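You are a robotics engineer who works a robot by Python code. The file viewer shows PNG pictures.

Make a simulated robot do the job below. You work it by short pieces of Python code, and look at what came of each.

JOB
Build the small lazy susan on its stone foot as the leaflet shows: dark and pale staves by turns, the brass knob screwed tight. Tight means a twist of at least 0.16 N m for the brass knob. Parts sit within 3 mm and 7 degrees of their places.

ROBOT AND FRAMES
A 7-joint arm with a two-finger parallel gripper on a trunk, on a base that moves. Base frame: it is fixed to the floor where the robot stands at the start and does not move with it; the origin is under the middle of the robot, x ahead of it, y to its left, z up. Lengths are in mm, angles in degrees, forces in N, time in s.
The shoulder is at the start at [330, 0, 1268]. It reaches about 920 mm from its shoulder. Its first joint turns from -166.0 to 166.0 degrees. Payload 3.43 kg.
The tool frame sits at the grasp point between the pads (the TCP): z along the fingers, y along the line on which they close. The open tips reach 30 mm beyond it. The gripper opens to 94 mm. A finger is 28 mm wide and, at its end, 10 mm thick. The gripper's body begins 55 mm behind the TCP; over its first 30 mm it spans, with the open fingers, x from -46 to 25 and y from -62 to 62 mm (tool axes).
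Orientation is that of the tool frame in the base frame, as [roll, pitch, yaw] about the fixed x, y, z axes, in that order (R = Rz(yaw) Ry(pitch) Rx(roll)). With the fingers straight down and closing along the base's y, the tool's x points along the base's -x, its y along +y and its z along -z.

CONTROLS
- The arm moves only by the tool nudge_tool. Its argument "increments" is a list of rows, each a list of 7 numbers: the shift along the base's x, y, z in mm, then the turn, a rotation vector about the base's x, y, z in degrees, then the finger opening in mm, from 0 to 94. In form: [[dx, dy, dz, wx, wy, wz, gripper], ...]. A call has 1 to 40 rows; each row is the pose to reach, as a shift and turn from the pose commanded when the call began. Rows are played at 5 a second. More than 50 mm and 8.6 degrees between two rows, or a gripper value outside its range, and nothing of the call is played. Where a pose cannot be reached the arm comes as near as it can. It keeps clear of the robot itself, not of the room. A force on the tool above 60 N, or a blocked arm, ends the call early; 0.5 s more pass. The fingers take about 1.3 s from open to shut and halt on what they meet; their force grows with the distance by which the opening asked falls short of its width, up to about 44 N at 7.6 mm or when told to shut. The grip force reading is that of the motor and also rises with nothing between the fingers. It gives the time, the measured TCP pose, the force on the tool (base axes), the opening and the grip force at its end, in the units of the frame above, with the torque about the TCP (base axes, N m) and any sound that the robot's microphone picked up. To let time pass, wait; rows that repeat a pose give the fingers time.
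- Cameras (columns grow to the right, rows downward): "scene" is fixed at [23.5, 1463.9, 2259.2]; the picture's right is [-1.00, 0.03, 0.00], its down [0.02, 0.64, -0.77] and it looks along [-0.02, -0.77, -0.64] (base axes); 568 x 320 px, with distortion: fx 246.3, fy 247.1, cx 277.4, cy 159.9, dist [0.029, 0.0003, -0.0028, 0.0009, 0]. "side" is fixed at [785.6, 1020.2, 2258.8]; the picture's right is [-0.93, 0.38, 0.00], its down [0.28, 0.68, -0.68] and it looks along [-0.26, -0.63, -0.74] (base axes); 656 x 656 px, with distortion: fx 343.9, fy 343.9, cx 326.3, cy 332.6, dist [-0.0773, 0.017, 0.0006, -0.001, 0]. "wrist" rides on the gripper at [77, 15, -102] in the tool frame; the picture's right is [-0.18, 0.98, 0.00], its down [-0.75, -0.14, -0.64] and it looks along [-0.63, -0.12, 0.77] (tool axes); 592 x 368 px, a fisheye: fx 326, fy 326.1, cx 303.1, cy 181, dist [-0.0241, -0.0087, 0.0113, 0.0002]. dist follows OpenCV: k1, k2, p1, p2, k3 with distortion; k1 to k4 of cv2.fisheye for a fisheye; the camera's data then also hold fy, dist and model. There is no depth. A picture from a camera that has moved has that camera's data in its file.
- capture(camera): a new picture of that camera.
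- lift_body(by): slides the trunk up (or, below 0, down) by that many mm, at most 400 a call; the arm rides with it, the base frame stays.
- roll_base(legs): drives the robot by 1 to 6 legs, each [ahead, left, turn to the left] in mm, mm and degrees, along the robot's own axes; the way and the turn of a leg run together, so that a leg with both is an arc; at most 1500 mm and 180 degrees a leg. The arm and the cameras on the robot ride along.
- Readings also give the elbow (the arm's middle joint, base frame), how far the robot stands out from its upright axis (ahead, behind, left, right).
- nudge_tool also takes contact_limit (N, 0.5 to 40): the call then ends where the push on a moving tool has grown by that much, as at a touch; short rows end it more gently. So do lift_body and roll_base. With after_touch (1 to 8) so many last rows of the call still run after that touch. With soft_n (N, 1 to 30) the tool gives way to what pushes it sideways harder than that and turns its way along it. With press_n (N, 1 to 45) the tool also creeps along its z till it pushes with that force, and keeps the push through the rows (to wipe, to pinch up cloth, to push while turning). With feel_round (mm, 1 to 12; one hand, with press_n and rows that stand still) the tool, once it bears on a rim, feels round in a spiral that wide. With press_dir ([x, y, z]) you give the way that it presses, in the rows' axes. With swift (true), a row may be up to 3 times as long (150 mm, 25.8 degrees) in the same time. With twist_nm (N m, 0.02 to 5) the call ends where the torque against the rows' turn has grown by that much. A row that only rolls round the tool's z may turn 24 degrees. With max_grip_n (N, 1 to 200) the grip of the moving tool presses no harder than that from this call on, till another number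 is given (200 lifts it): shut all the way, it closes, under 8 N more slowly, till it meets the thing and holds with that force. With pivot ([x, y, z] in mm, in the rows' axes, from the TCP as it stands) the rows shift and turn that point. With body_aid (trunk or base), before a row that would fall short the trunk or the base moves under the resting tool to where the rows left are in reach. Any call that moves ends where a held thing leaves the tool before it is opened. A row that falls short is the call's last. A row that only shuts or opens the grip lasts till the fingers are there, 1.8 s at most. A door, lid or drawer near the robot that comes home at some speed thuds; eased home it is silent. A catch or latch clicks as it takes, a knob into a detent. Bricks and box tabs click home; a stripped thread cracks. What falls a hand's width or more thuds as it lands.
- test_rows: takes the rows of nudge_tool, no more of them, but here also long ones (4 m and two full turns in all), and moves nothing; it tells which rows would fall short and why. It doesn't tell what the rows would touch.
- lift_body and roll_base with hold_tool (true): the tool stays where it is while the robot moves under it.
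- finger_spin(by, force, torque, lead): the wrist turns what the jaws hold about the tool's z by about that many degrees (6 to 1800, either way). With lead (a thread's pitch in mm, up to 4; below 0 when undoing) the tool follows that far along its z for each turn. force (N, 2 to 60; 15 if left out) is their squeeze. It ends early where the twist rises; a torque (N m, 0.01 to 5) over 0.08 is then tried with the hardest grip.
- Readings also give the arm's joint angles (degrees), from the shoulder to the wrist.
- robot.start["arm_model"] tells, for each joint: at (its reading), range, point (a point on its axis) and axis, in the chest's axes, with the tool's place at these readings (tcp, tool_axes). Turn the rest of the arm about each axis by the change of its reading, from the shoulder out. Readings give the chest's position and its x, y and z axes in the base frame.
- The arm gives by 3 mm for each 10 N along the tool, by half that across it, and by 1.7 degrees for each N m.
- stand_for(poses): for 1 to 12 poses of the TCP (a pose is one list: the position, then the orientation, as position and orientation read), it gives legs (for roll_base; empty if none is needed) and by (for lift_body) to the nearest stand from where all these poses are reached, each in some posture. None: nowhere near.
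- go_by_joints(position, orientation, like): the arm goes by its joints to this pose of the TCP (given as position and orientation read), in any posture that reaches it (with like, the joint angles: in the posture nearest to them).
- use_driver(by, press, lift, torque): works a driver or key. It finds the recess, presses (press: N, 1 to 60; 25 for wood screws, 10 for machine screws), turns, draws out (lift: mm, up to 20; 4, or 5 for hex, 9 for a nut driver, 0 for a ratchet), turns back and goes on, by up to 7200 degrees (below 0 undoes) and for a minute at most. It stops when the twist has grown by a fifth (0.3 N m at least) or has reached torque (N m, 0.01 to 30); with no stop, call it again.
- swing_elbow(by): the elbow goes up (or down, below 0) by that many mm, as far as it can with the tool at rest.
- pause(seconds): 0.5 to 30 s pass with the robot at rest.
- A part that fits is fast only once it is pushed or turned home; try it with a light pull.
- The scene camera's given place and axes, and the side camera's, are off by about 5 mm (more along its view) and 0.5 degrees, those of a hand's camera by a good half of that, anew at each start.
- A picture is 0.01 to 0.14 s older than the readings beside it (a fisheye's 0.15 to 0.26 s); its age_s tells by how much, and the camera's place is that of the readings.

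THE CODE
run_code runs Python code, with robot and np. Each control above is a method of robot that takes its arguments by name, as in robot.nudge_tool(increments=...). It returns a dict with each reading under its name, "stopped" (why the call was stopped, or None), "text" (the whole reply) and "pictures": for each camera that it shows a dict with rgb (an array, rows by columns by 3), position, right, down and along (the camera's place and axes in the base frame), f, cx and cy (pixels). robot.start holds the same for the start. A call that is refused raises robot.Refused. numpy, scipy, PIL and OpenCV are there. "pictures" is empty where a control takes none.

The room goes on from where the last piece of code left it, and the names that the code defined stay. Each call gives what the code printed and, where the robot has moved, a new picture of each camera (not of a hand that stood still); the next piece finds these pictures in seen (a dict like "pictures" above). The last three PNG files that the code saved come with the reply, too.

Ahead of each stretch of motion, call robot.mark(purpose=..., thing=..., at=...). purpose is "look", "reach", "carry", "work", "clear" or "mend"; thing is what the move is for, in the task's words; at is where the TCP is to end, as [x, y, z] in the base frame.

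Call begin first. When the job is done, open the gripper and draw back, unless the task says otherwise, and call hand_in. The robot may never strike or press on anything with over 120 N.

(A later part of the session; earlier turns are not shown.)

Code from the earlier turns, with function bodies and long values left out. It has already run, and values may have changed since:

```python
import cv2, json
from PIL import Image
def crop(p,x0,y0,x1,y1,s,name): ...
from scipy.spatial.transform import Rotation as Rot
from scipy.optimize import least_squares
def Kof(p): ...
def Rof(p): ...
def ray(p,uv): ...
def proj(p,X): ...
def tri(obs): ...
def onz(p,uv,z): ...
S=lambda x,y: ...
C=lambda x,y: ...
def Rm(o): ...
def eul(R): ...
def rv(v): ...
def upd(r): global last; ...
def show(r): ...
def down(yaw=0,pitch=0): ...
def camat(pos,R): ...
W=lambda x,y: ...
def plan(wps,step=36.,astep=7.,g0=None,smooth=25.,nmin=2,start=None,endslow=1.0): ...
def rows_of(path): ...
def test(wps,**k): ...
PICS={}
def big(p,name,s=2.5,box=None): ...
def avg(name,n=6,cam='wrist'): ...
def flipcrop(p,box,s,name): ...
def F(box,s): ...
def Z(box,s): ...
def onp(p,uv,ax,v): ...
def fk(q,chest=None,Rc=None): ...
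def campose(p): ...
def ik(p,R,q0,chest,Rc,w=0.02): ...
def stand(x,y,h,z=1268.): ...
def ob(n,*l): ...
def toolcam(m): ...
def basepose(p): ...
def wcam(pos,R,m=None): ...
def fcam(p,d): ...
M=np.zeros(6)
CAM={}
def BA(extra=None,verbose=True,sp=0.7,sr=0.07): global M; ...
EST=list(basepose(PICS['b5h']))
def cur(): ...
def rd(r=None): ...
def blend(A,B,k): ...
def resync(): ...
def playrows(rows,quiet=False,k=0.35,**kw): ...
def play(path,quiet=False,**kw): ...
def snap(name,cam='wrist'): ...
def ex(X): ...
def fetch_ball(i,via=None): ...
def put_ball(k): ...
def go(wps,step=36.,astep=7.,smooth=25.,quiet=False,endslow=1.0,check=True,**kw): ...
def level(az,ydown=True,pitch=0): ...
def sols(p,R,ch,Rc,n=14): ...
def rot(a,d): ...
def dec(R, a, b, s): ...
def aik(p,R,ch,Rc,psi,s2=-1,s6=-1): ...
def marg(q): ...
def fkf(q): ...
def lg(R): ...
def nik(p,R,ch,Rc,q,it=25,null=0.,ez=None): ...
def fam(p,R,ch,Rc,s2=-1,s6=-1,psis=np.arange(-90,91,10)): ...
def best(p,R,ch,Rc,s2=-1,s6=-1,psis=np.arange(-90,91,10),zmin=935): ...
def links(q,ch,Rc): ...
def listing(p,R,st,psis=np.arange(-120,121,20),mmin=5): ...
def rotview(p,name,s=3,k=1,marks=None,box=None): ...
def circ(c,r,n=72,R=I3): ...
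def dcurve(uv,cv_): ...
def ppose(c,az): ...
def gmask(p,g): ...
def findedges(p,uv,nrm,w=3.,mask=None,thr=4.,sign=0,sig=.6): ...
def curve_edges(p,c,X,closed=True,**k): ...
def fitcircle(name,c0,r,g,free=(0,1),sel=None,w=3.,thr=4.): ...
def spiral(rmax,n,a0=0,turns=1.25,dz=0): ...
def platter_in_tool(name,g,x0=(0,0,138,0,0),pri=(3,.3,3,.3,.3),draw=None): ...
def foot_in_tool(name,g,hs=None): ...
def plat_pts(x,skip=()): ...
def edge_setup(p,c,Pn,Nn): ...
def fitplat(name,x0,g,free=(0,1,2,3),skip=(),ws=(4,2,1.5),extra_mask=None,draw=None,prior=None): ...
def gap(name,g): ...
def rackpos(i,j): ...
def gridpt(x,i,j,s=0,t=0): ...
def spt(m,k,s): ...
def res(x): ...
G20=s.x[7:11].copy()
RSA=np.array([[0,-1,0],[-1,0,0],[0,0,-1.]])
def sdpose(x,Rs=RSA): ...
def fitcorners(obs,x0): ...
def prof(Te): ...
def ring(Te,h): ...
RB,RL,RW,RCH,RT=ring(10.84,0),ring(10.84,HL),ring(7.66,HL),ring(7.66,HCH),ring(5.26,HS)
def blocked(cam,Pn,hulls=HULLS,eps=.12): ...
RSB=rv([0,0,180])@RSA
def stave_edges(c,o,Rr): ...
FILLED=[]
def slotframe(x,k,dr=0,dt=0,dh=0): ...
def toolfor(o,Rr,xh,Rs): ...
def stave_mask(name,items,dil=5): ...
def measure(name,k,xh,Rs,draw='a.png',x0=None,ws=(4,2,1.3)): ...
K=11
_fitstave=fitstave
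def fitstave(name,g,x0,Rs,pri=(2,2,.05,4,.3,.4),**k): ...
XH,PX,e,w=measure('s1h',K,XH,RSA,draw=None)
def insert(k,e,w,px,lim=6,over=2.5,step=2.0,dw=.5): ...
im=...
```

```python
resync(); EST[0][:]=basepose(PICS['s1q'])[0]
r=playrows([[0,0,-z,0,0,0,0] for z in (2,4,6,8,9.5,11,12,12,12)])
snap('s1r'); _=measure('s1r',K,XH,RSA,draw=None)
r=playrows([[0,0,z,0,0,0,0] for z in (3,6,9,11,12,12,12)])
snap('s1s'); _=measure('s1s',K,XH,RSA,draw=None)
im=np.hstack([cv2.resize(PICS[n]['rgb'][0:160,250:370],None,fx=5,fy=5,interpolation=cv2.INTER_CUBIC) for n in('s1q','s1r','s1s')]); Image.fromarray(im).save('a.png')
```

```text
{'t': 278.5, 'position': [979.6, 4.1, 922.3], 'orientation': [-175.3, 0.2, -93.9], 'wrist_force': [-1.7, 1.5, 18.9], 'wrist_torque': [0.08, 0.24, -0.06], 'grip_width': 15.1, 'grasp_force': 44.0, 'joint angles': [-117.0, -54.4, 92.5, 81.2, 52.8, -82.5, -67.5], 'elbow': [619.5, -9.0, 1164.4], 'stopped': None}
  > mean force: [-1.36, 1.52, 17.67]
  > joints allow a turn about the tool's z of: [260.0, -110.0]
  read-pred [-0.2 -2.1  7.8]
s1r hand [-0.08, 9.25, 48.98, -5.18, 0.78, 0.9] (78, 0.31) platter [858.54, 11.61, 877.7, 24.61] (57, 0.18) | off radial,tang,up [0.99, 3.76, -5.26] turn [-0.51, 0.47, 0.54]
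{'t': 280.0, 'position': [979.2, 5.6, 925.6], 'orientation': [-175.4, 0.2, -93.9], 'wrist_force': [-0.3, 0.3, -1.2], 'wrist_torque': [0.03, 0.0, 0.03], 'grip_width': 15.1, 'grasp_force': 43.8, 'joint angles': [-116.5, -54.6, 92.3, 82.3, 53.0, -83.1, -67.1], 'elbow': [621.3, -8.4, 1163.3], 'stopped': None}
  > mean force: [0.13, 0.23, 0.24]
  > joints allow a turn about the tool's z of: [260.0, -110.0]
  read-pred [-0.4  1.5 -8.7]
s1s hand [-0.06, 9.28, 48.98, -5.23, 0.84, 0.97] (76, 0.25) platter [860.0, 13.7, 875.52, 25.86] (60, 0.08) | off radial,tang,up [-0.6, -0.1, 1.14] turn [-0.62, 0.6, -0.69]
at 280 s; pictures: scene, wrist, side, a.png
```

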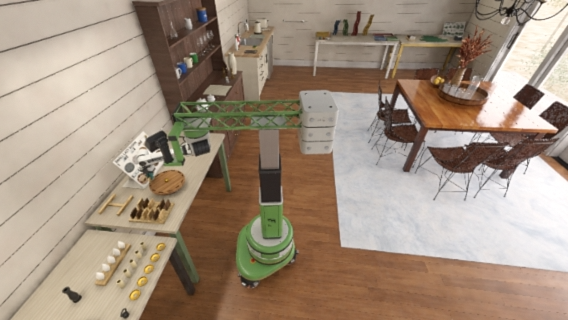

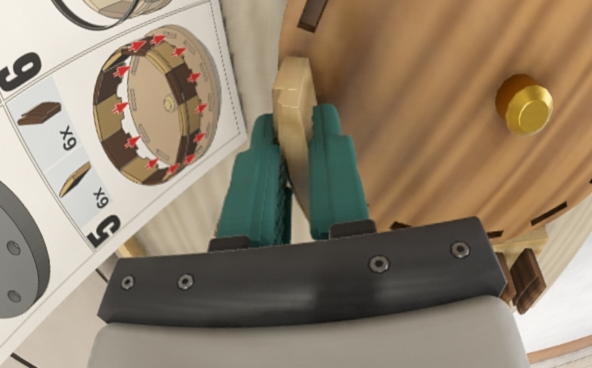

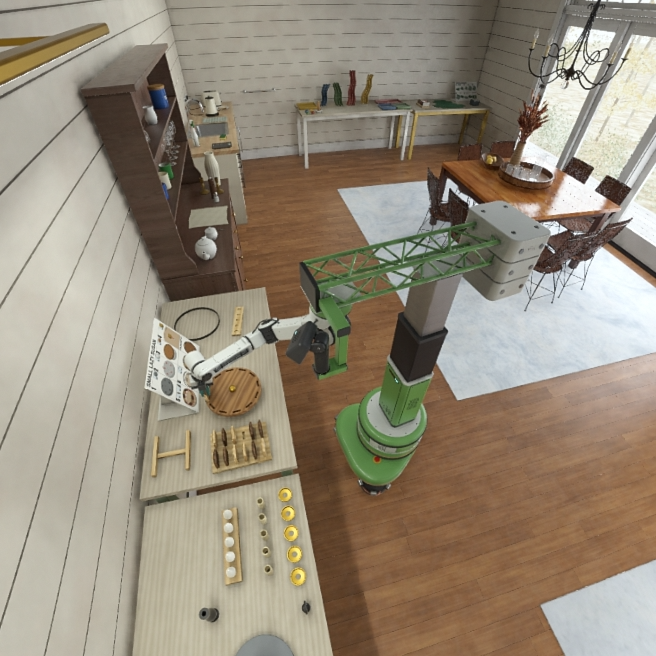

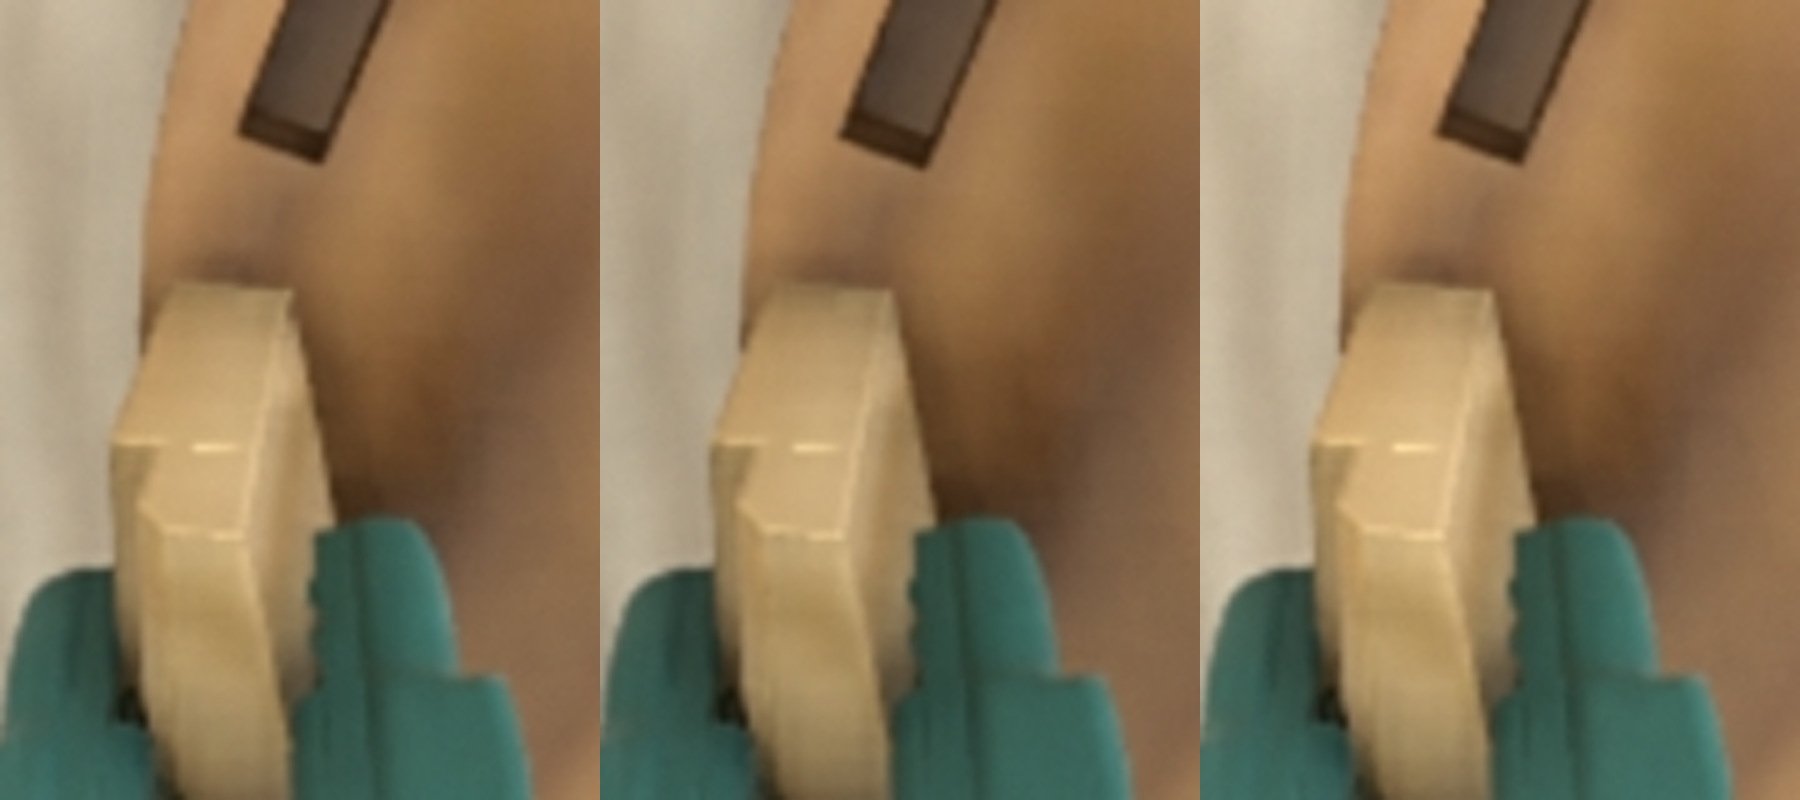

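```python
PL=np.array([859.2,14.4,874.6,25.8,116.52,124.98,18.22,133.4])
def platfit2(name,x0,em,ws=(4,2,1.3),pr=(1.5,1.5,.8,.6)):
    p=PICS[name]; c=CAM[name]; x=np.array(x0,float); mk=gmask(p,15)|em
    a=np.linspace(0,2*np.pi,40,endpoint=False); er=np.c_[np.cos(a),np.sin(a),0*a]
    KP=np.r_[er*15.8+[0,0,15.3],er*9.9+[0,0,21]]; KN=np.r_[er,er]
    for w in ws:
        Pn,Nn,Kk=plat_pts(x,FILLED); uv,n=edge_setup(p,c,Pn,Nn); o,ok=findedges(p,uv,n,w=w,mask=mk,thr=5,sign=1)
        ok&=((Pn-c['position'])@c['along']>20)&~((Kk<0)&(((c['position']-Pn)*Nn).sum(1)>-3))
        uv2,n2=edge_setup(p,c,KP+x[:3],KN); o2,ok2=findedges(p,uv2,n2,w=w,mask=mk,thr=5)
        def res(y):
            z=x.copy(); z[:4]=y
            return np.r_[((proj(c,plat_pts(z,FILLED)[0]).reshape(-1,2)[ok]-o[ok])*n[ok]).sum(1)/.45,((proj(c,KP+z[:3])-o2)*n2).sum(1)[ok2]/1.2,(y-x0[:4])/pr]
        def loss(z):
            r=np.array([np.log1p(z),1/(1+z),-1/(1+z)**2]); r[:,-4:]=np.array([z[-4:],np.ones(4),np.zeros(4)]); return r
        s=least_squares(res,x[:4],loss=loss); x[:4]=s.x
    return x,(int((ok&(Kk>=0)).sum()),int((ok&(Kk<0)).sum()),int(ok2.sum())),round(float(np.median(abs(s.fun[:-4]))),2),KP+x[:3]
def measure(name,k,xh,Rs,draw='a.png',x0=None,**kw):
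    p=PICS[name]; Tp,TR=basepose(p); x0=PL if x0 is None else x0
    a=fitstave(name,15,xh,Rs,search=False); oh,Rh=sdpose(a[0],Rs)
    em=stave_mask(name,[slotframe(x0,j) for j in FILLED],7)|stave_mask(name,[(Tp+TR@oh,TR@Rh)])
    b=platfit2(name,x0,em,**kw)
    o,Rr=slotframe(b[0],k); e=Rr.T@(Tp+TR@oh-o); w=Rot.from_matrix(Rr.T@TR@Rh).as_rotvec(degrees=True)
    print(name,'hand',np.round(a[0],2).tolist(),a[1:],'platter',np.round(b[0][:4],2).tolist(),b[1:3],'| off radial,tang,up',np.round(e,2).tolist(),'turn',np.round(w,2).tolist())
    if draw:
        c=CAM[name]; Pn,_,_=plat_pts(b[0],FILLED); uv=proj(c,np.r_[Pn,b[3][::2]]); ins=(uv[:,0]>0)&(uv[:,0]<591)&(uv[:,1]>0)&(uv[:,1]<367)
        uv=uv[ins]; uv=uv[~(em|gmask(p,15))[uv[:,1].round().astype(int),uv[:,0].round().astype(int)]]
        ex_=[]
        for j in FILLED:
            oj,Rj=slotframe(b[0],j); ex_.append(proj(c,oj+np.r_[RT,RB[[0,6]]]@Rj.T))
        rotview(p,draw,3,0,np.concatenate([uv,stave_edges(toolcam(M),oh,Rh)[1][::2]]+ex_),(0,0,592,260))
    return a[0],b[0],e,w
_=measure('s1h',K,XH,RSA,draw=None); _=measure('s1i',K,XH,RSA,draw=None)
RKR=rv([0,0,G20[3]])
def rackorigin(i,j): return G20[:3]+RKR@np.array([(i-2)*40,j*89.6,0])
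COL={}
def yawof(R): return np.degrees(np.arctan2(-R[1,0],-R[0,0]))
def near_yaw(y,ref): return y+360*np.round((ref-y)/360)
YAW=[yawof(cur()[1])]
def turn_wps(pts,R0,R1,y0,y1,fr,gs):
    """waypoints whose yaw runs from y0 to y1 (any size of turn), lean blended"""
    L0=down(y0).T@R0; L1=down(y1).T@R1; w=Rot.from_matrix(L0.T@L1).as_rotvec(degrees=True)
    return [(p,down(y0+(y1-y0)*f)@L0@rv(w*f),g) for p,f,g in zip(pts,fr,gs)]
def transit(t,Rt,y1,g0,g1,up0,up1,top,**kw):
    p0,R0=cur(); y0=near_yaw(yawof(R0),YAW[0]); y1=near_yaw(yawof(Rt),y1); d=(t-p0)[:2]
    pts=[np.r_[p0[:2],up0],np.r_[p0[:2]+d*.22,top],np.r_[p0[:2]+d*.5,top],np.r_[p0[:2]+d*.8,top],np.r_[t[:2],up1],t]
    wp=turn_wps(pts,R0,Rt,y0,y1,[0,.22,.53,.85,1,1],[g0,g0,g1,g1,g1,g1])
    for st,ast in ((36,7.3),(40,8.2)):
        path=plan(wp,step=st,astep=ast,smooth=16,endslow=1.8)
        if len(path)<=38: break
    tx=robot.test_rows(increments=rows_of(path)[:40])['text']
    if 'every row is in reach' not in tx or len(path)>40: raise RuntimeError(f'{len(path)} {tx}')
    r=play(path+[path[-1]]*min(2,40-len(path)),quiet=True); YAW[0]=y1
    print('  at',r['position'],r['wrist_force'],r['grip_width'],r['joint angles'],'elbow z',r['elbow'][2],'rows',len(path),r['stopped'])
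    if r['stopped']: raise RuntimeError(r['text'])
    return r
def release(thing):
    robot.mark(purpose='clear',thing=thing,at=(cur()[0]+[0,0,45]).tolist())
    r=playrows([[0,0,0,0,0,0,25]],quiet=True)
def pick(i,j,grip,n,thing,top=975):
    global RS,XH
    RS=RSA if grip=='A' else RSB; sg=1 if grip=='A' else -1; x0=np.array([0,sg*7.35-.35,49.4,0,0,0.])
    t,Rt=toolfor(rackorigin(i,j),RKR,x0,RS)
    robot.mark(purpose='reach',thing=thing,at=t.tolist())
    transit(t,Rt,83 if grip=='A' else -97,25,24,cur()[0][2]+42,t[2]+48,top)
    snap(f's{n}a'); a=fitstave(f's{n}a',24,x0,RS,draw='b.png'); print('  open',np.round(a[0],2).tolist(),a[1:])
    return a,x0
def grip(a,x0,n):
    global XH
    Tp,TR=basepose(PICS[f's{n}a']); oh,Rh=sdpose(a[0],RS); cmid=oh+Rh@[7.35,0,28]
    d=TR@np.array([np.clip(cmid[0],-2,2),np.clip(cmid[1]+.35,-2,2),0]); 
    r=playrows([[d[0],d[1],0,0,0,0,20.5],[d[0],d[1],0,0,0,0,0]],quiet=True,max_grip_n=25)
    snap(f's{n}b'); xx=x0.copy(); xx[2]=49.2; b=fitstave(f's{n}b',15,xx,RS,draw='c.png'); print('  shut',r['grip_width'],r['grasp_force'],r['wrist_force'],np.round(b[0],2).tolist(),b[1:])
    XH=b[0]; return 12<r['grip_width']<17
playrows([[0,0,-z,0,0,0,0] for z in (1.5,2.8)],quiet=True)
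release('pale stave'); FILLED.append(11); COL[11]='pale'
a,x0=pick(1,0,'A',2,'dark stave')
if a[1]>50 and abs(a[0][1]-x0[1])<2.5: grip(a,x0,2)
```

```text
s1h hand [0.01, 9.18, 48.98, -4.83, 0.8, 0.74] (72, 0.3) platter [859.99, 13.75, 874.99, 25.81] ((72, 21, 65), 0.37) | off radial,tang,up [-0.85, 0.06, 18.76] turn [-0.69, 0.63, -0.14]
s1i hand [-0.01, 9.1, 48.98, -4.93, 0.84, 0.89] (84, 0.33) platter [859.41, 13.04, 875.28, 25.98] ((42, 20, 61), 0.29) | off radial,tang,up [-0.2, 0.01, -1.3] turn [-0.7, 0.37, -0.43]
  at [828.0, 250.6, 887.2] [0.9, 0.9, 0.0] 24.1 [-110.0, -42.6, 66.1, 116.4, 38.5, -94.7, -28.4] elbow z 1092.5 rows 14 None
  open [0.07, 5.61, 49.39, 0.4, 0.66, 0.98] (101, 0.29)
  shut 15.9 25.7 [1.6, 0.0, -1.2] [-0.03, 8.53, 49.2, -3.73, 0.63, 0.67] (81, 0.27)
at 286 s; pictures: scene, wrist, side, b.png, c.png
```

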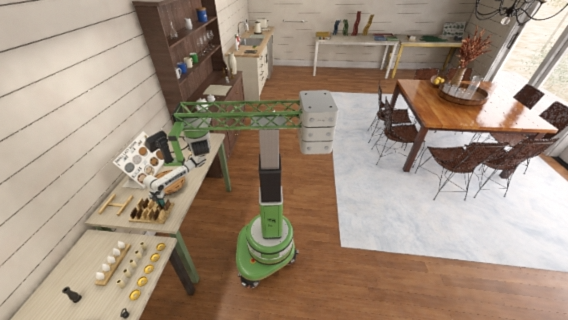

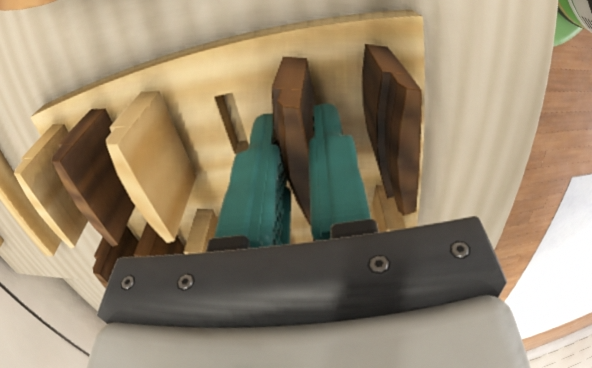

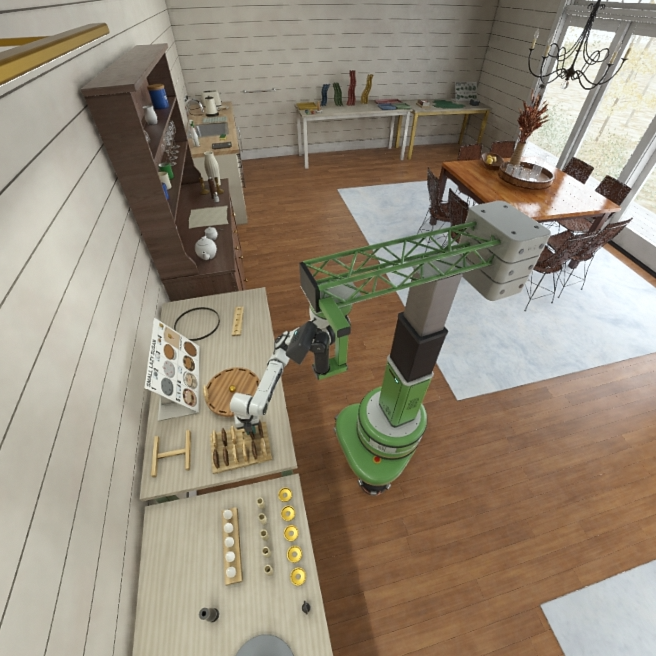

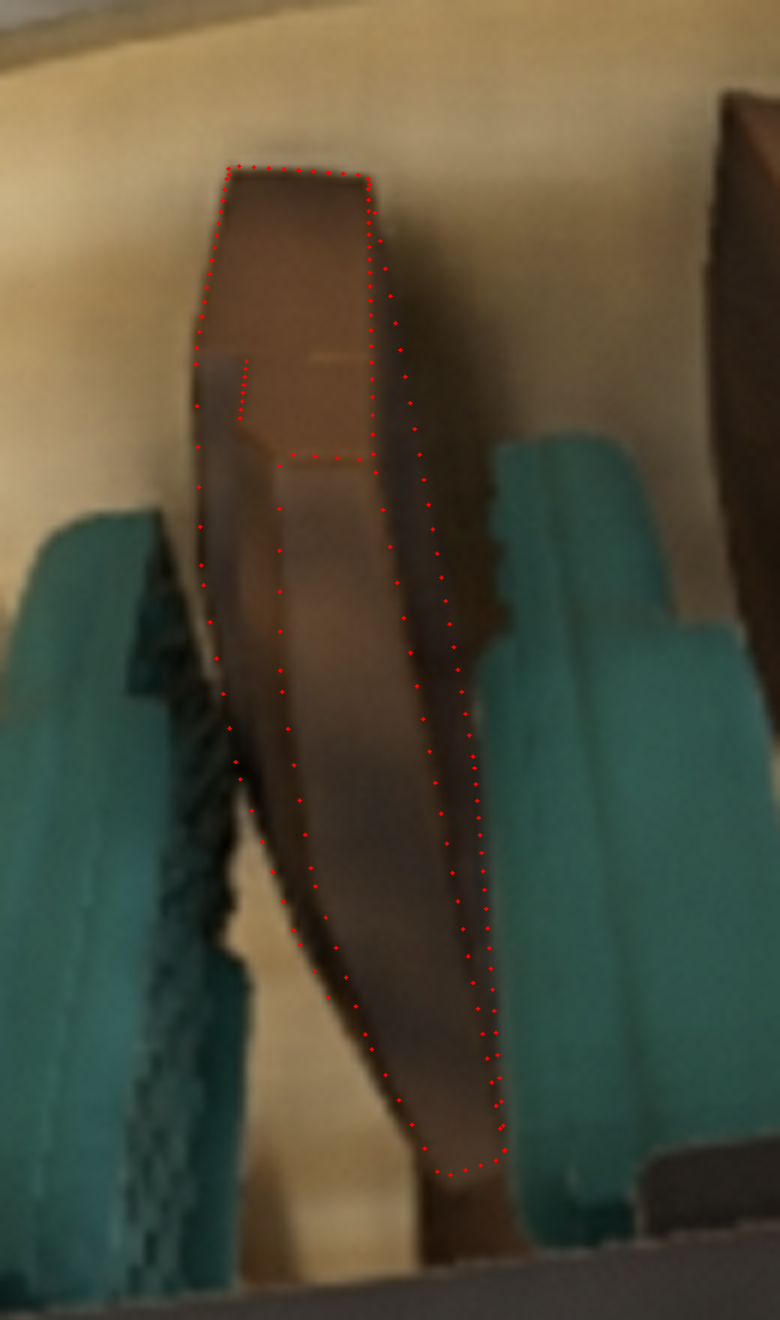

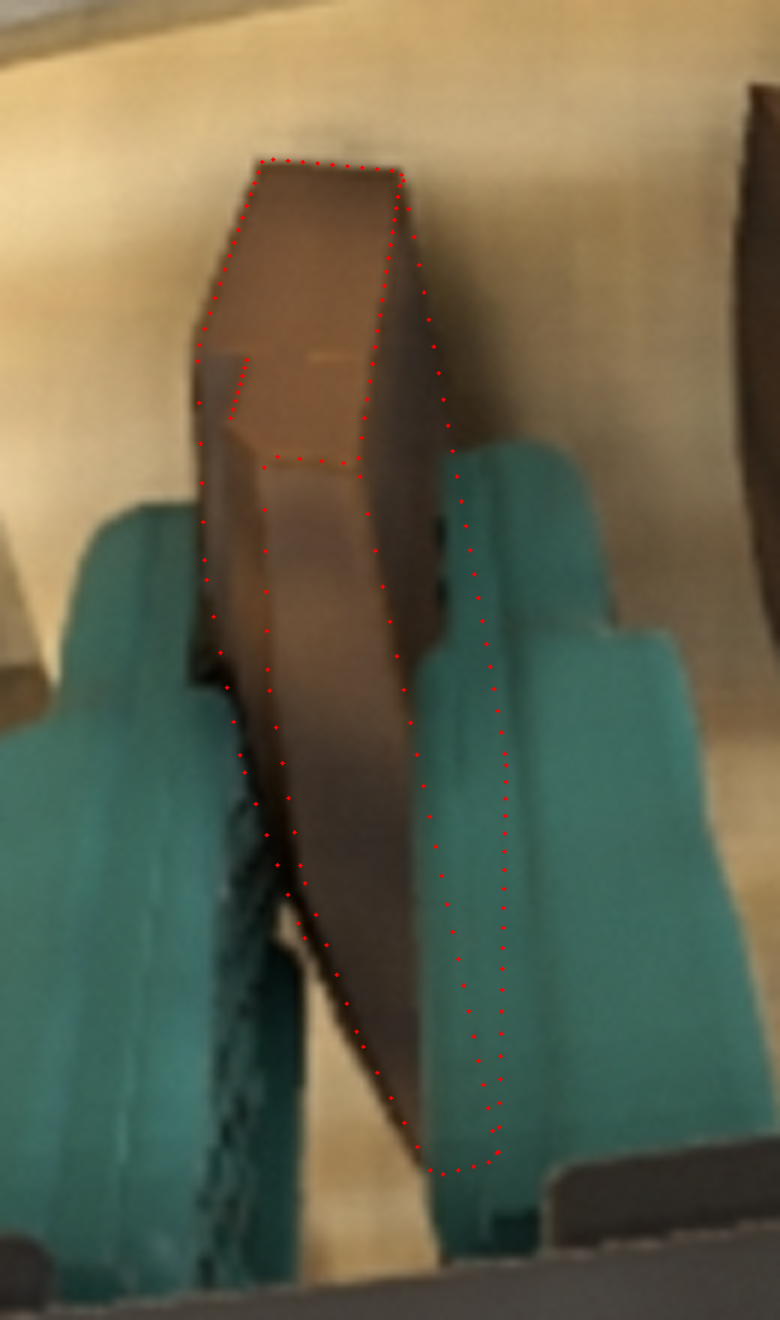

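```python
def carry(k,n,thing,grip_,top=1000,dr=1.5,dt=-3.,up1=None):
    global XH,PX,EE,WW
    t,Rt=toolfor(*slotframe(PL,k,dr=dr,dt=dt,dh=18.5),XH,RS)
    robot.mark(purpose='carry',thing=thing,at=(t-[0,0,18.5]).tolist())
    phi=(PL[3]+30*k); y=phi+90 if grip_=='A' else phi-90
    y=(y+140)%360-140
    transit(t,Rt,y,0,0,cur()[0][2]+(72 if up1 is None else 72),min(top,t[2]+46) if up1 is None else up1,top)
    snap(f's{n}h'); XH,PX,EE,WW=measure(f's{n}h',k,XH,RS)
carry(10,2,'dark stave','A',top=1000)
```

```text
at [959.6, -56.8, 942.9] [0.9, 0.6, -0.7] 15.9 [-113.2, -54.1, 97.6, 80.2, 51.2, -87.2, -45.7] elbow z 1166.1 rows 16 None
s2h hand [0.06, 8.93, 49.19, -4.43, 0.9, 0.85] (76, 0.31) platter [858.82, 13.83, 875.45, 25.47] ((76, 22, 66), 0.26) | off radial,tang,up [1.92, -1.27, 18.07] turn [-0.29, 0.72, 0.15]
at 290 s; pictures: scene, wrist, side, a.png
```

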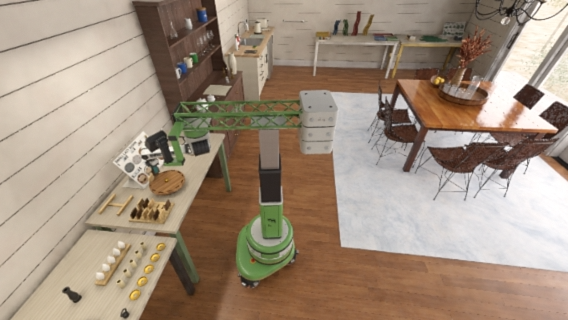

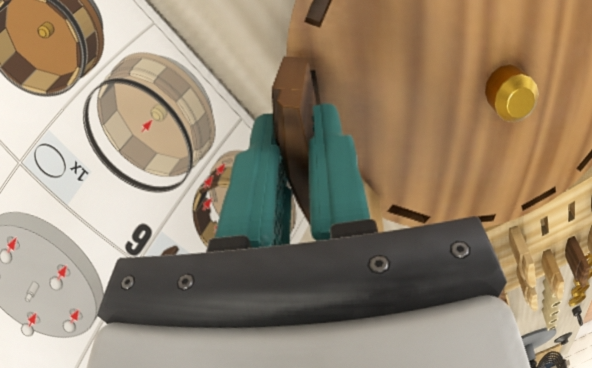

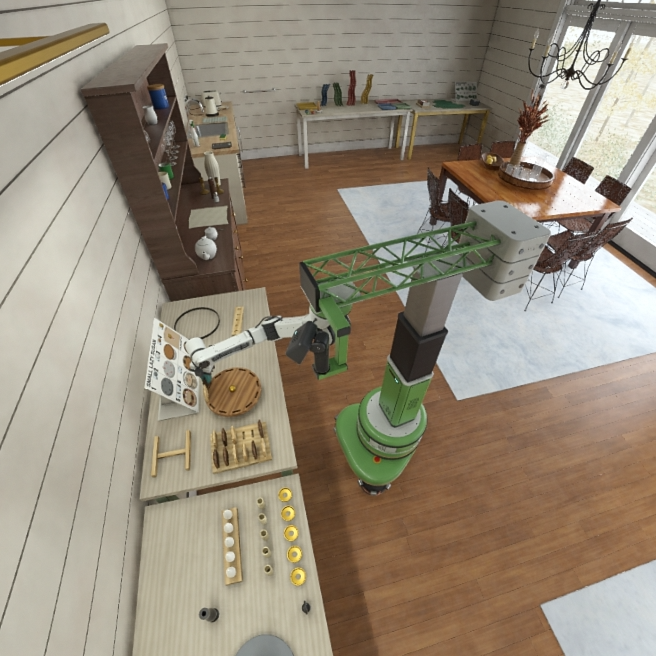

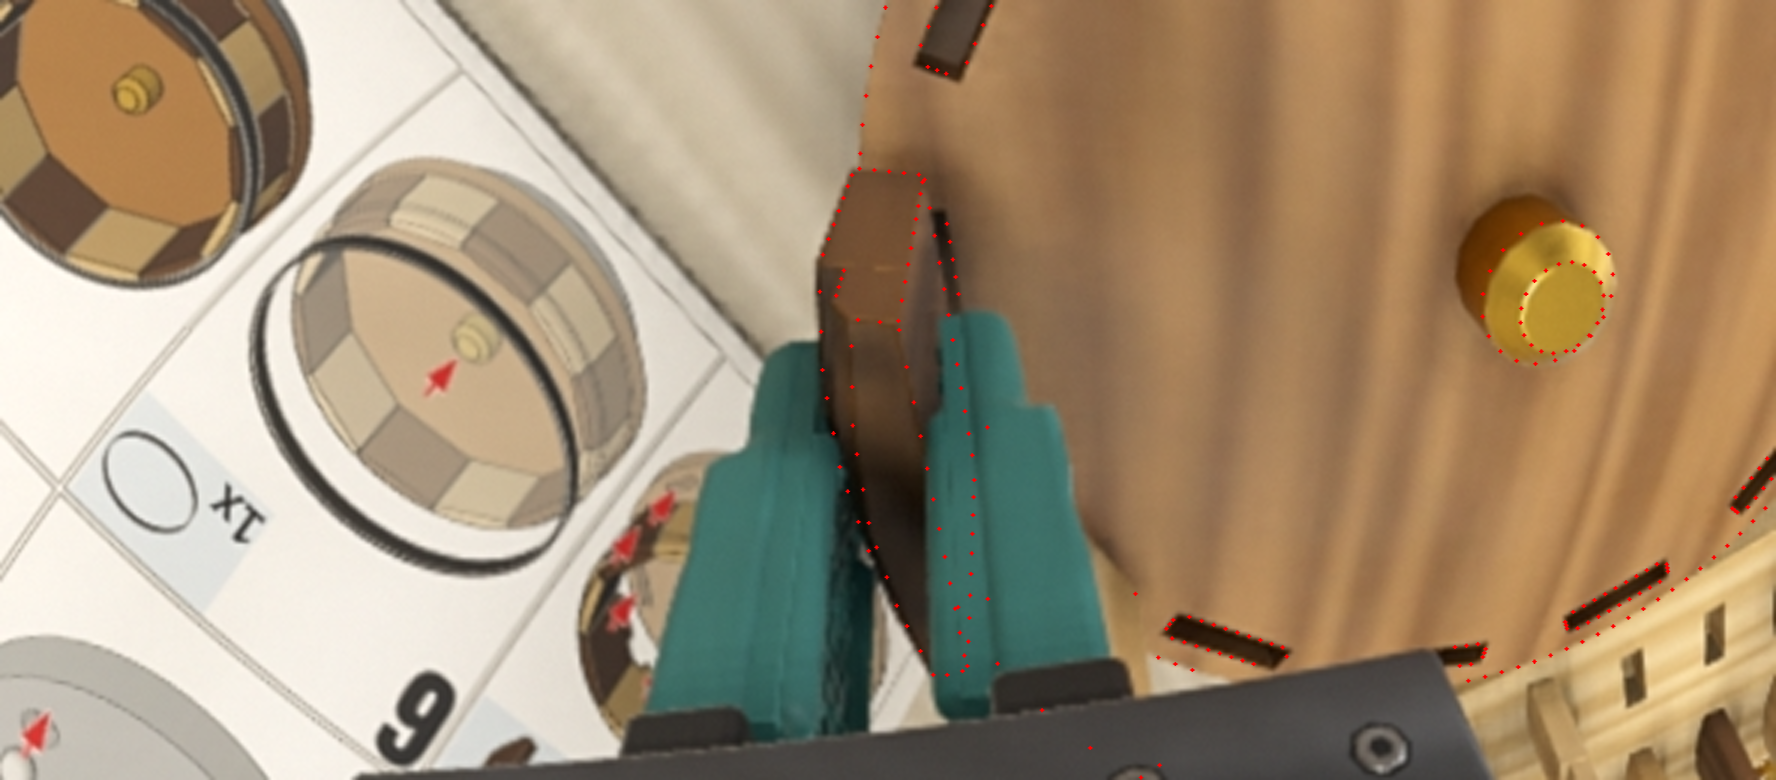

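```python
def plat_pts(x,skip=()):
    cx,cy,z,ph,ri,ro,hl,R=x; ks=np.array([k for k in range(12) if k not in skip]); a=np.radians(ph+30*ks)
    er=np.c_[np.cos(a),np.sin(a),0*a]; et=np.c_[-np.sin(a),np.cos(a),0*a]
    s=np.linspace(-.85,.85,10); u=np.linspace(.2,.8,8)
    loc=np.r_[np.c_[np.full(10,ri),s*hl,np.full(10,-1),0*s],np.c_[np.full(10,ro),s*hl,np.full(10,1),0*s],np.c_[ri+u*(ro-ri),np.full(8,hl),0*u,np.full(8,1)],np.c_[ri+u*(ro-ri),np.full(8,-hl),0*u,np.full(8,-1)]]
    Pn=(er[:,None]*loc[None,:,:1]+et[:,None]*loc[None,:,1:2]).reshape(-1,3); Nn=(er[:,None]*loc[None,:,2:3]+et[:,None]*loc[None,:,3:4]).reshape(-1,3)
    b=np.linspace(0,2*np.pi,180,endpoint=False); eb=np.c_[np.cos(b),np.sin(b),0*b]
    return np.r_[Pn,eb*R]+[cx,cy,z],np.r_[Nn,eb],np.r_[np.repeat(ks,len(loc)),np.full(180,-1)]
for n_,g_ in (('kn4',31),('kn5',31),('kn6',31),('kn8',48),('kn9',48),('kn10',48)):
    b=fitplat(n_,PL,g_,(0,1,2,3)); x=b[0].copy(); x[2]=874; d=fitplat(n_,x,g_,(0,1,3,4,5,6,7),ws=(2.5,1.5,1.2)); print(n_,np.round(b[0][:4],2).tolist(),b[1:],np.round(d[0],2).tolist(),d[1:])
c=CAM['s2h']; Pn,_,_=plat_pts(PX,FILLED); rotview(PICS['s2h'],'a.png',14,0,proj(c,Pn)[np.abs(proj(c,Pn)-[310,40]).max(1)<80],(270,0,350,110))
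```

```text
kn4 [858.95, 14.59, 875.3, 25.74] (311, 0.12) [859.22, 14.12, 874.0, 25.74, 117.29, 125.81, 18.34, 134.3] (310, 0.08)
kn5 [858.2, 14.12, 875.59, 25.66] (284, 0.12) [858.61, 13.36, 874.0, 25.66, 117.63, 126.3, 18.47, 134.79] (284, 0.08)
kn6 [858.4, 14.9, 874.87, 25.79] (266, 0.13) [858.66, 14.44, 874.0, 25.79, 117.13, 125.81, 18.4, 134.25] (266, 0.08)
kn8 [859.06, 16.17, 874.03, 25.73] (256, 0.12) [859.08, 16.16, 874.0, 25.72, 116.44, 125.07, 18.27, 133.44] (256, 0.08)
kn9 [859.25, 14.85, 874.77, 25.79] (225, 0.12) [858.78, 14.76, 874.0, 25.79, 117.1, 125.72, 18.4, 134.1] (225, 0.07)
kn10 [859.74, 14.24, 875.65, 25.67] (235, 0.12) [860.67, 13.87, 874.0, 25.68, 117.84, 126.5, 18.54, 134.96] (236, 0.07)
at 290 s; pictures: a.png
```

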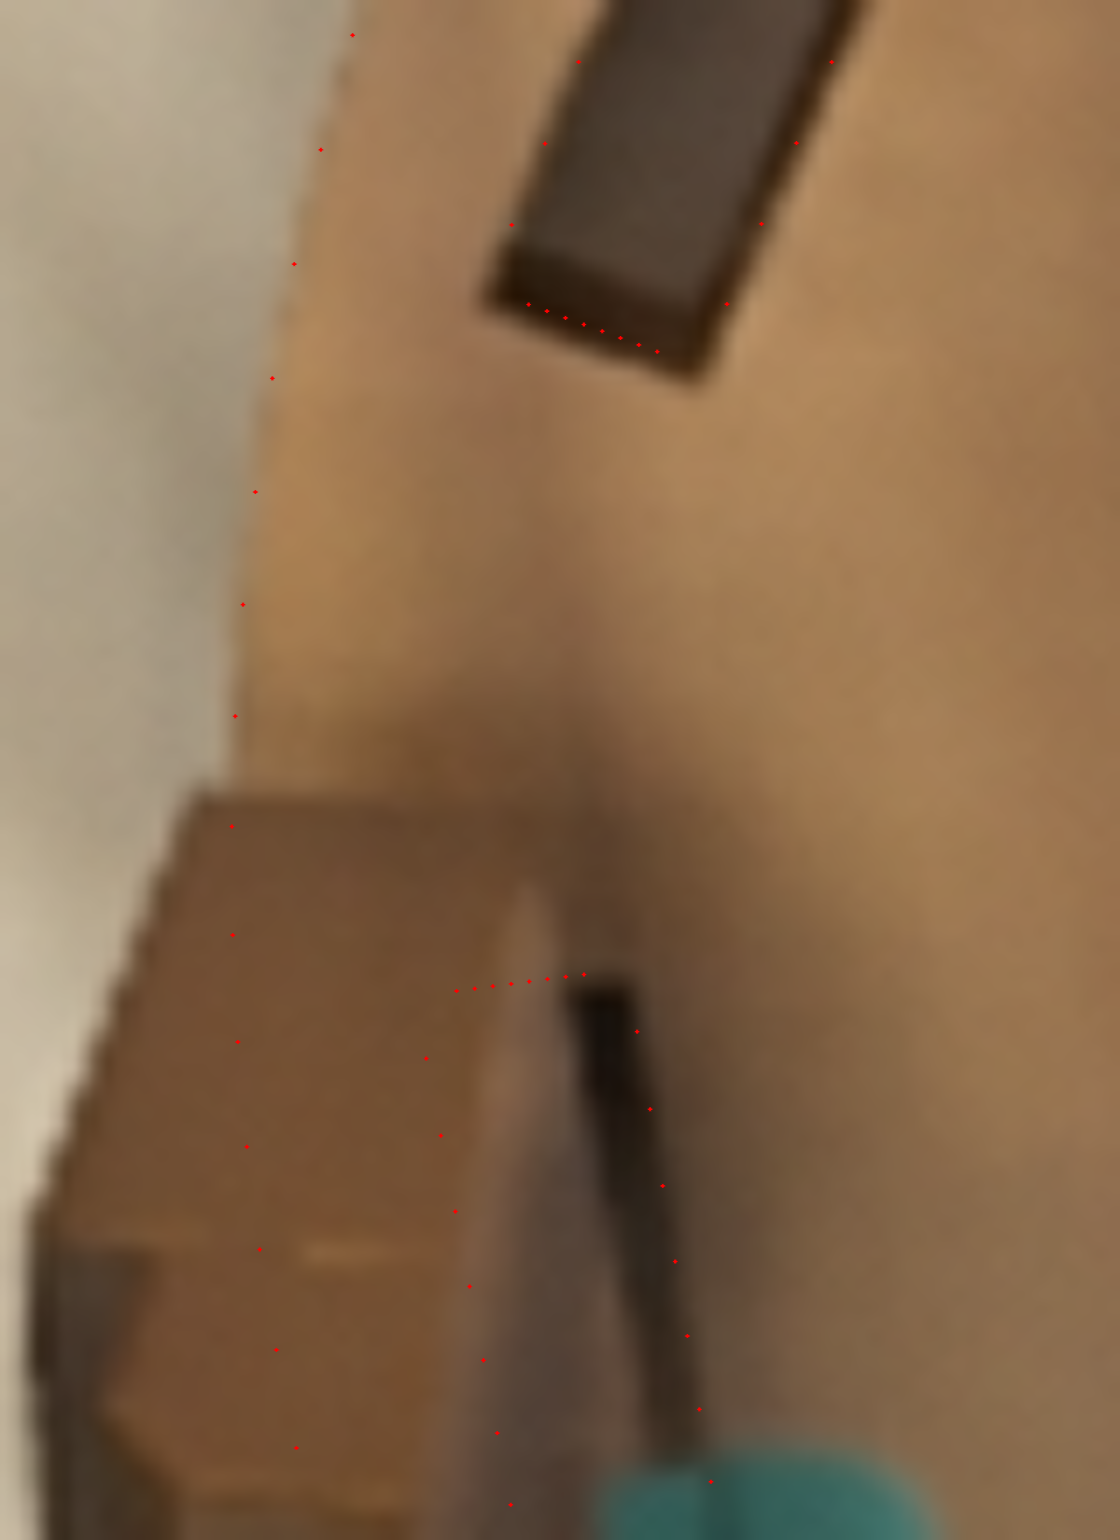

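```python
RI=116.15
PL=np.array([859.2,14.4,874.0,25.7,117.3,125.9,18.4,134.3])
def platfit2(name,x0,em,ws=(4,2,1.3),pr=(1.5,1.5,.8,.6,.25,.25)):
    p=PICS[name]; c=CAM[name]; x=np.array(x0,float); mk=gmask(p,15)|em; tl=np.zeros(2); Tp=basepose(p)[0]; piv=np.r_[Tp[:2],874.]
    a=np.linspace(0,2*np.pi,40,endpoint=False); er=np.c_[np.cos(a),np.sin(a),0*a]
    KP=np.r_[er*15.9+[0,0,15.4],er*9.95+[0,0,21.1]]; KN=np.r_[er,er]
    def tilt(X,tl): return piv+(X-piv)@rv([tl[0],tl[1],0]).T
    for w in ws:
        Pn,Nn,Kk=plat_pts(x,FILLED); Pn=tilt(Pn,tl); uv,n=edge_setup(p,c,Pn,Nn); o,ok=findedges(p,uv,n,w=w,mask=mk,thr=5,sign=1)
        ok&=((Pn-c['position'])@c['along']>20)&~((Kk<0)&(((c['position']-Pn)*Nn).sum(1)>-3))
        sg=(.3+np.linalg.norm((Pn-piv)[:,:2],axis=1)/350)[ok]
        uv2,n2=edge_setup(p,c,tilt(KP+x[:3],tl),KN); o2,ok2=findedges(p,uv2,n2,w=w,mask=mk,thr=5)
        def res(y):
            z=x.copy(); z[:4]=y[:4]
            return np.r_[((proj(c,tilt(plat_pts(z,FILLED)[0],y[4:]))[ok]-o[ok])*n[ok]).sum(1)/sg,((proj(c,tilt(KP+z[:3],y[4:]))-o2)*n2).sum(1)[ok2]/1.5,(y-np.r_[x0[:4],0,0])/pr]
        def loss(z):
            r=np.array([np.log1p(z/4)*4,1/(1+z/4),-.25/(1+z/4)**2]); r[:,-6:]=np.array([z[-6:],np.ones(6),np.zeros(6)]); return r
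        s=least_squares(res,np.r_[x[:4],tl],loss=loss); x[:4]=s.x[:4]; tl=s.x[4:]
    return x,(int((ok&(Kk>=0)).sum()),int((ok&(Kk<0)).sum()),int(ok2.sum()),np.round(tl,2).tolist()),round(float(np.median(abs(s.fun[:-6]))),2),KP+x[:3]
FILLED.remove(11)
for n_ in ('s1h','s1i','s1q'): _=measure(n_,11,np.array([0,9.1,49.0,-4.25,0.2,0.2]),RSA,draw=None)
FILLED.append(11)
XH,PX,EE,WW=measure('s2h',10,XH,RS)
```

```text
s1h hand [-0.05, 9.24, 48.99, -4.8, 0.71, 0.56] (73, 0.3) platter [859.38, 14.32, 874.36, 25.77] ((111, 27, 62, [-0.35, 0.06]), 0.17) | off radial,tang,up [-1.11, -0.34, 19.37] turn [-0.61, 0.6, 0.08]
s1i hand [-0.07, 9.14, 48.99, -4.93, 0.72, 0.76] (82, 0.33) platter [858.65, 13.63, 874.89, 25.89] ((68, 24, 64, [-0.34, 0.02]), 0.21) | off radial,tang,up [-0.3, -0.29, -0.92] turn [-0.59, 0.36, -0.21]
s1q hand [-0.02, 9.13, 48.99, -4.93, 0.82, 0.9] (86, 0.26) platter [859.4, 15.27, 875.01, 25.98] ((73, 23, 68, [-0.25, 0.07]), 0.23) | off radial,tang,up [-0.63, -0.6, 1.92] turn [-0.77, 0.32, -0.43]
s2h hand [0.12, 8.93, 49.19, -4.44, 0.97, 0.87] (75, 0.29) platter [858.78, 14.88, 874.26, 25.65] ((118, 24, 65, [-0.15, 0.16]), 0.25) | off radial,tang,up [1.69, -2.55, 19.26] turn [-0.36, 0.73, -0.05]
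at 290 s; pictures: a.png
```

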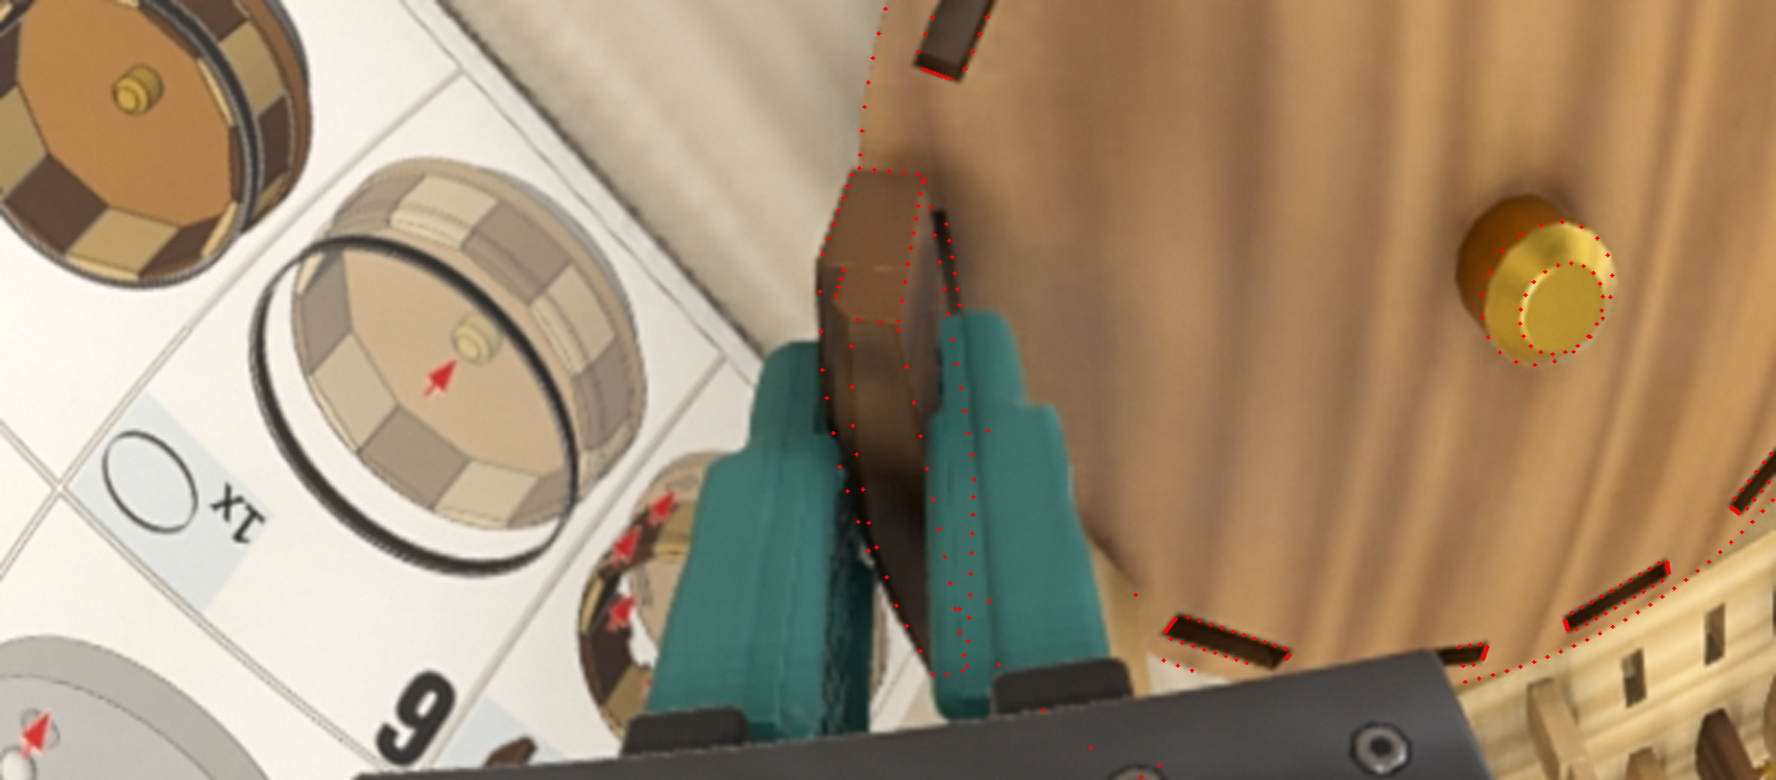

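```python
def seat(k,n,thing,aim=(-.3,-.3),draw=None):
    robot.mark(purpose='work',thing=thing,at=(cur()[0]-[0,0,EE[2]]).tolist())
    _,Rr=slotframe(PX,k); d=-Rr@np.array([EE[0]-aim[0],EE[1]-aim[1],0]); wv=-Rr@np.array(WW)*.4
    d=d+np.cross(np.radians(wv),[0,0,49.])
    zs=np.r_[.7,1.8,np.arange(3.5,EE[2]+5,2.2)]; fs=np.r_[.6,np.ones(len(zs)-1)]
    z0=cur()[0][2]
    r=playrows([[d[0]*f_,d[1]*f_,-z,*(wv*f_),0] for z,f_ in zip(zs,fs)],quiet=True,contact_limit=5)
    print('  seat',r['position'],r['wrist_force'],r['wrist_torque'],(r['stopped'] or '')[:20],'went',round(z0-r['position'][2],1))
    snap(f's{n}i'); xh,px,e,w=measure(f's{n}i',k,XH,RS,draw=draw,x0=np.r_[PL[:3],PX[3],PL[4:]])
    EST[0][:]=basepose(PICS[f's{n}i'])[0]
    return e[2]<1.2,e,px
ok,e,px=seat(10,2,'dark stave',draw='a.png')
```

```text
seat [958.5, -54.2, 922.1] [-0.4, 0.4, 0.5] [-0.02, 0.04, -0.03] stopped in row 12: t went 20.7
s2i hand [0.09, 9.02, 49.18, -4.57, 0.98, 0.86] (69, 0.24) platter [858.27, 14.58, 874.72, 25.47] ((73, 28, 69, [-0.23, 0.17]), 0.2) | off radial,tang,up [-0.02, 0.05, -1.84] turn [-0.41, 0.93, 0.17]
at 293 s; pictures: scene, wrist, side, a.png
```

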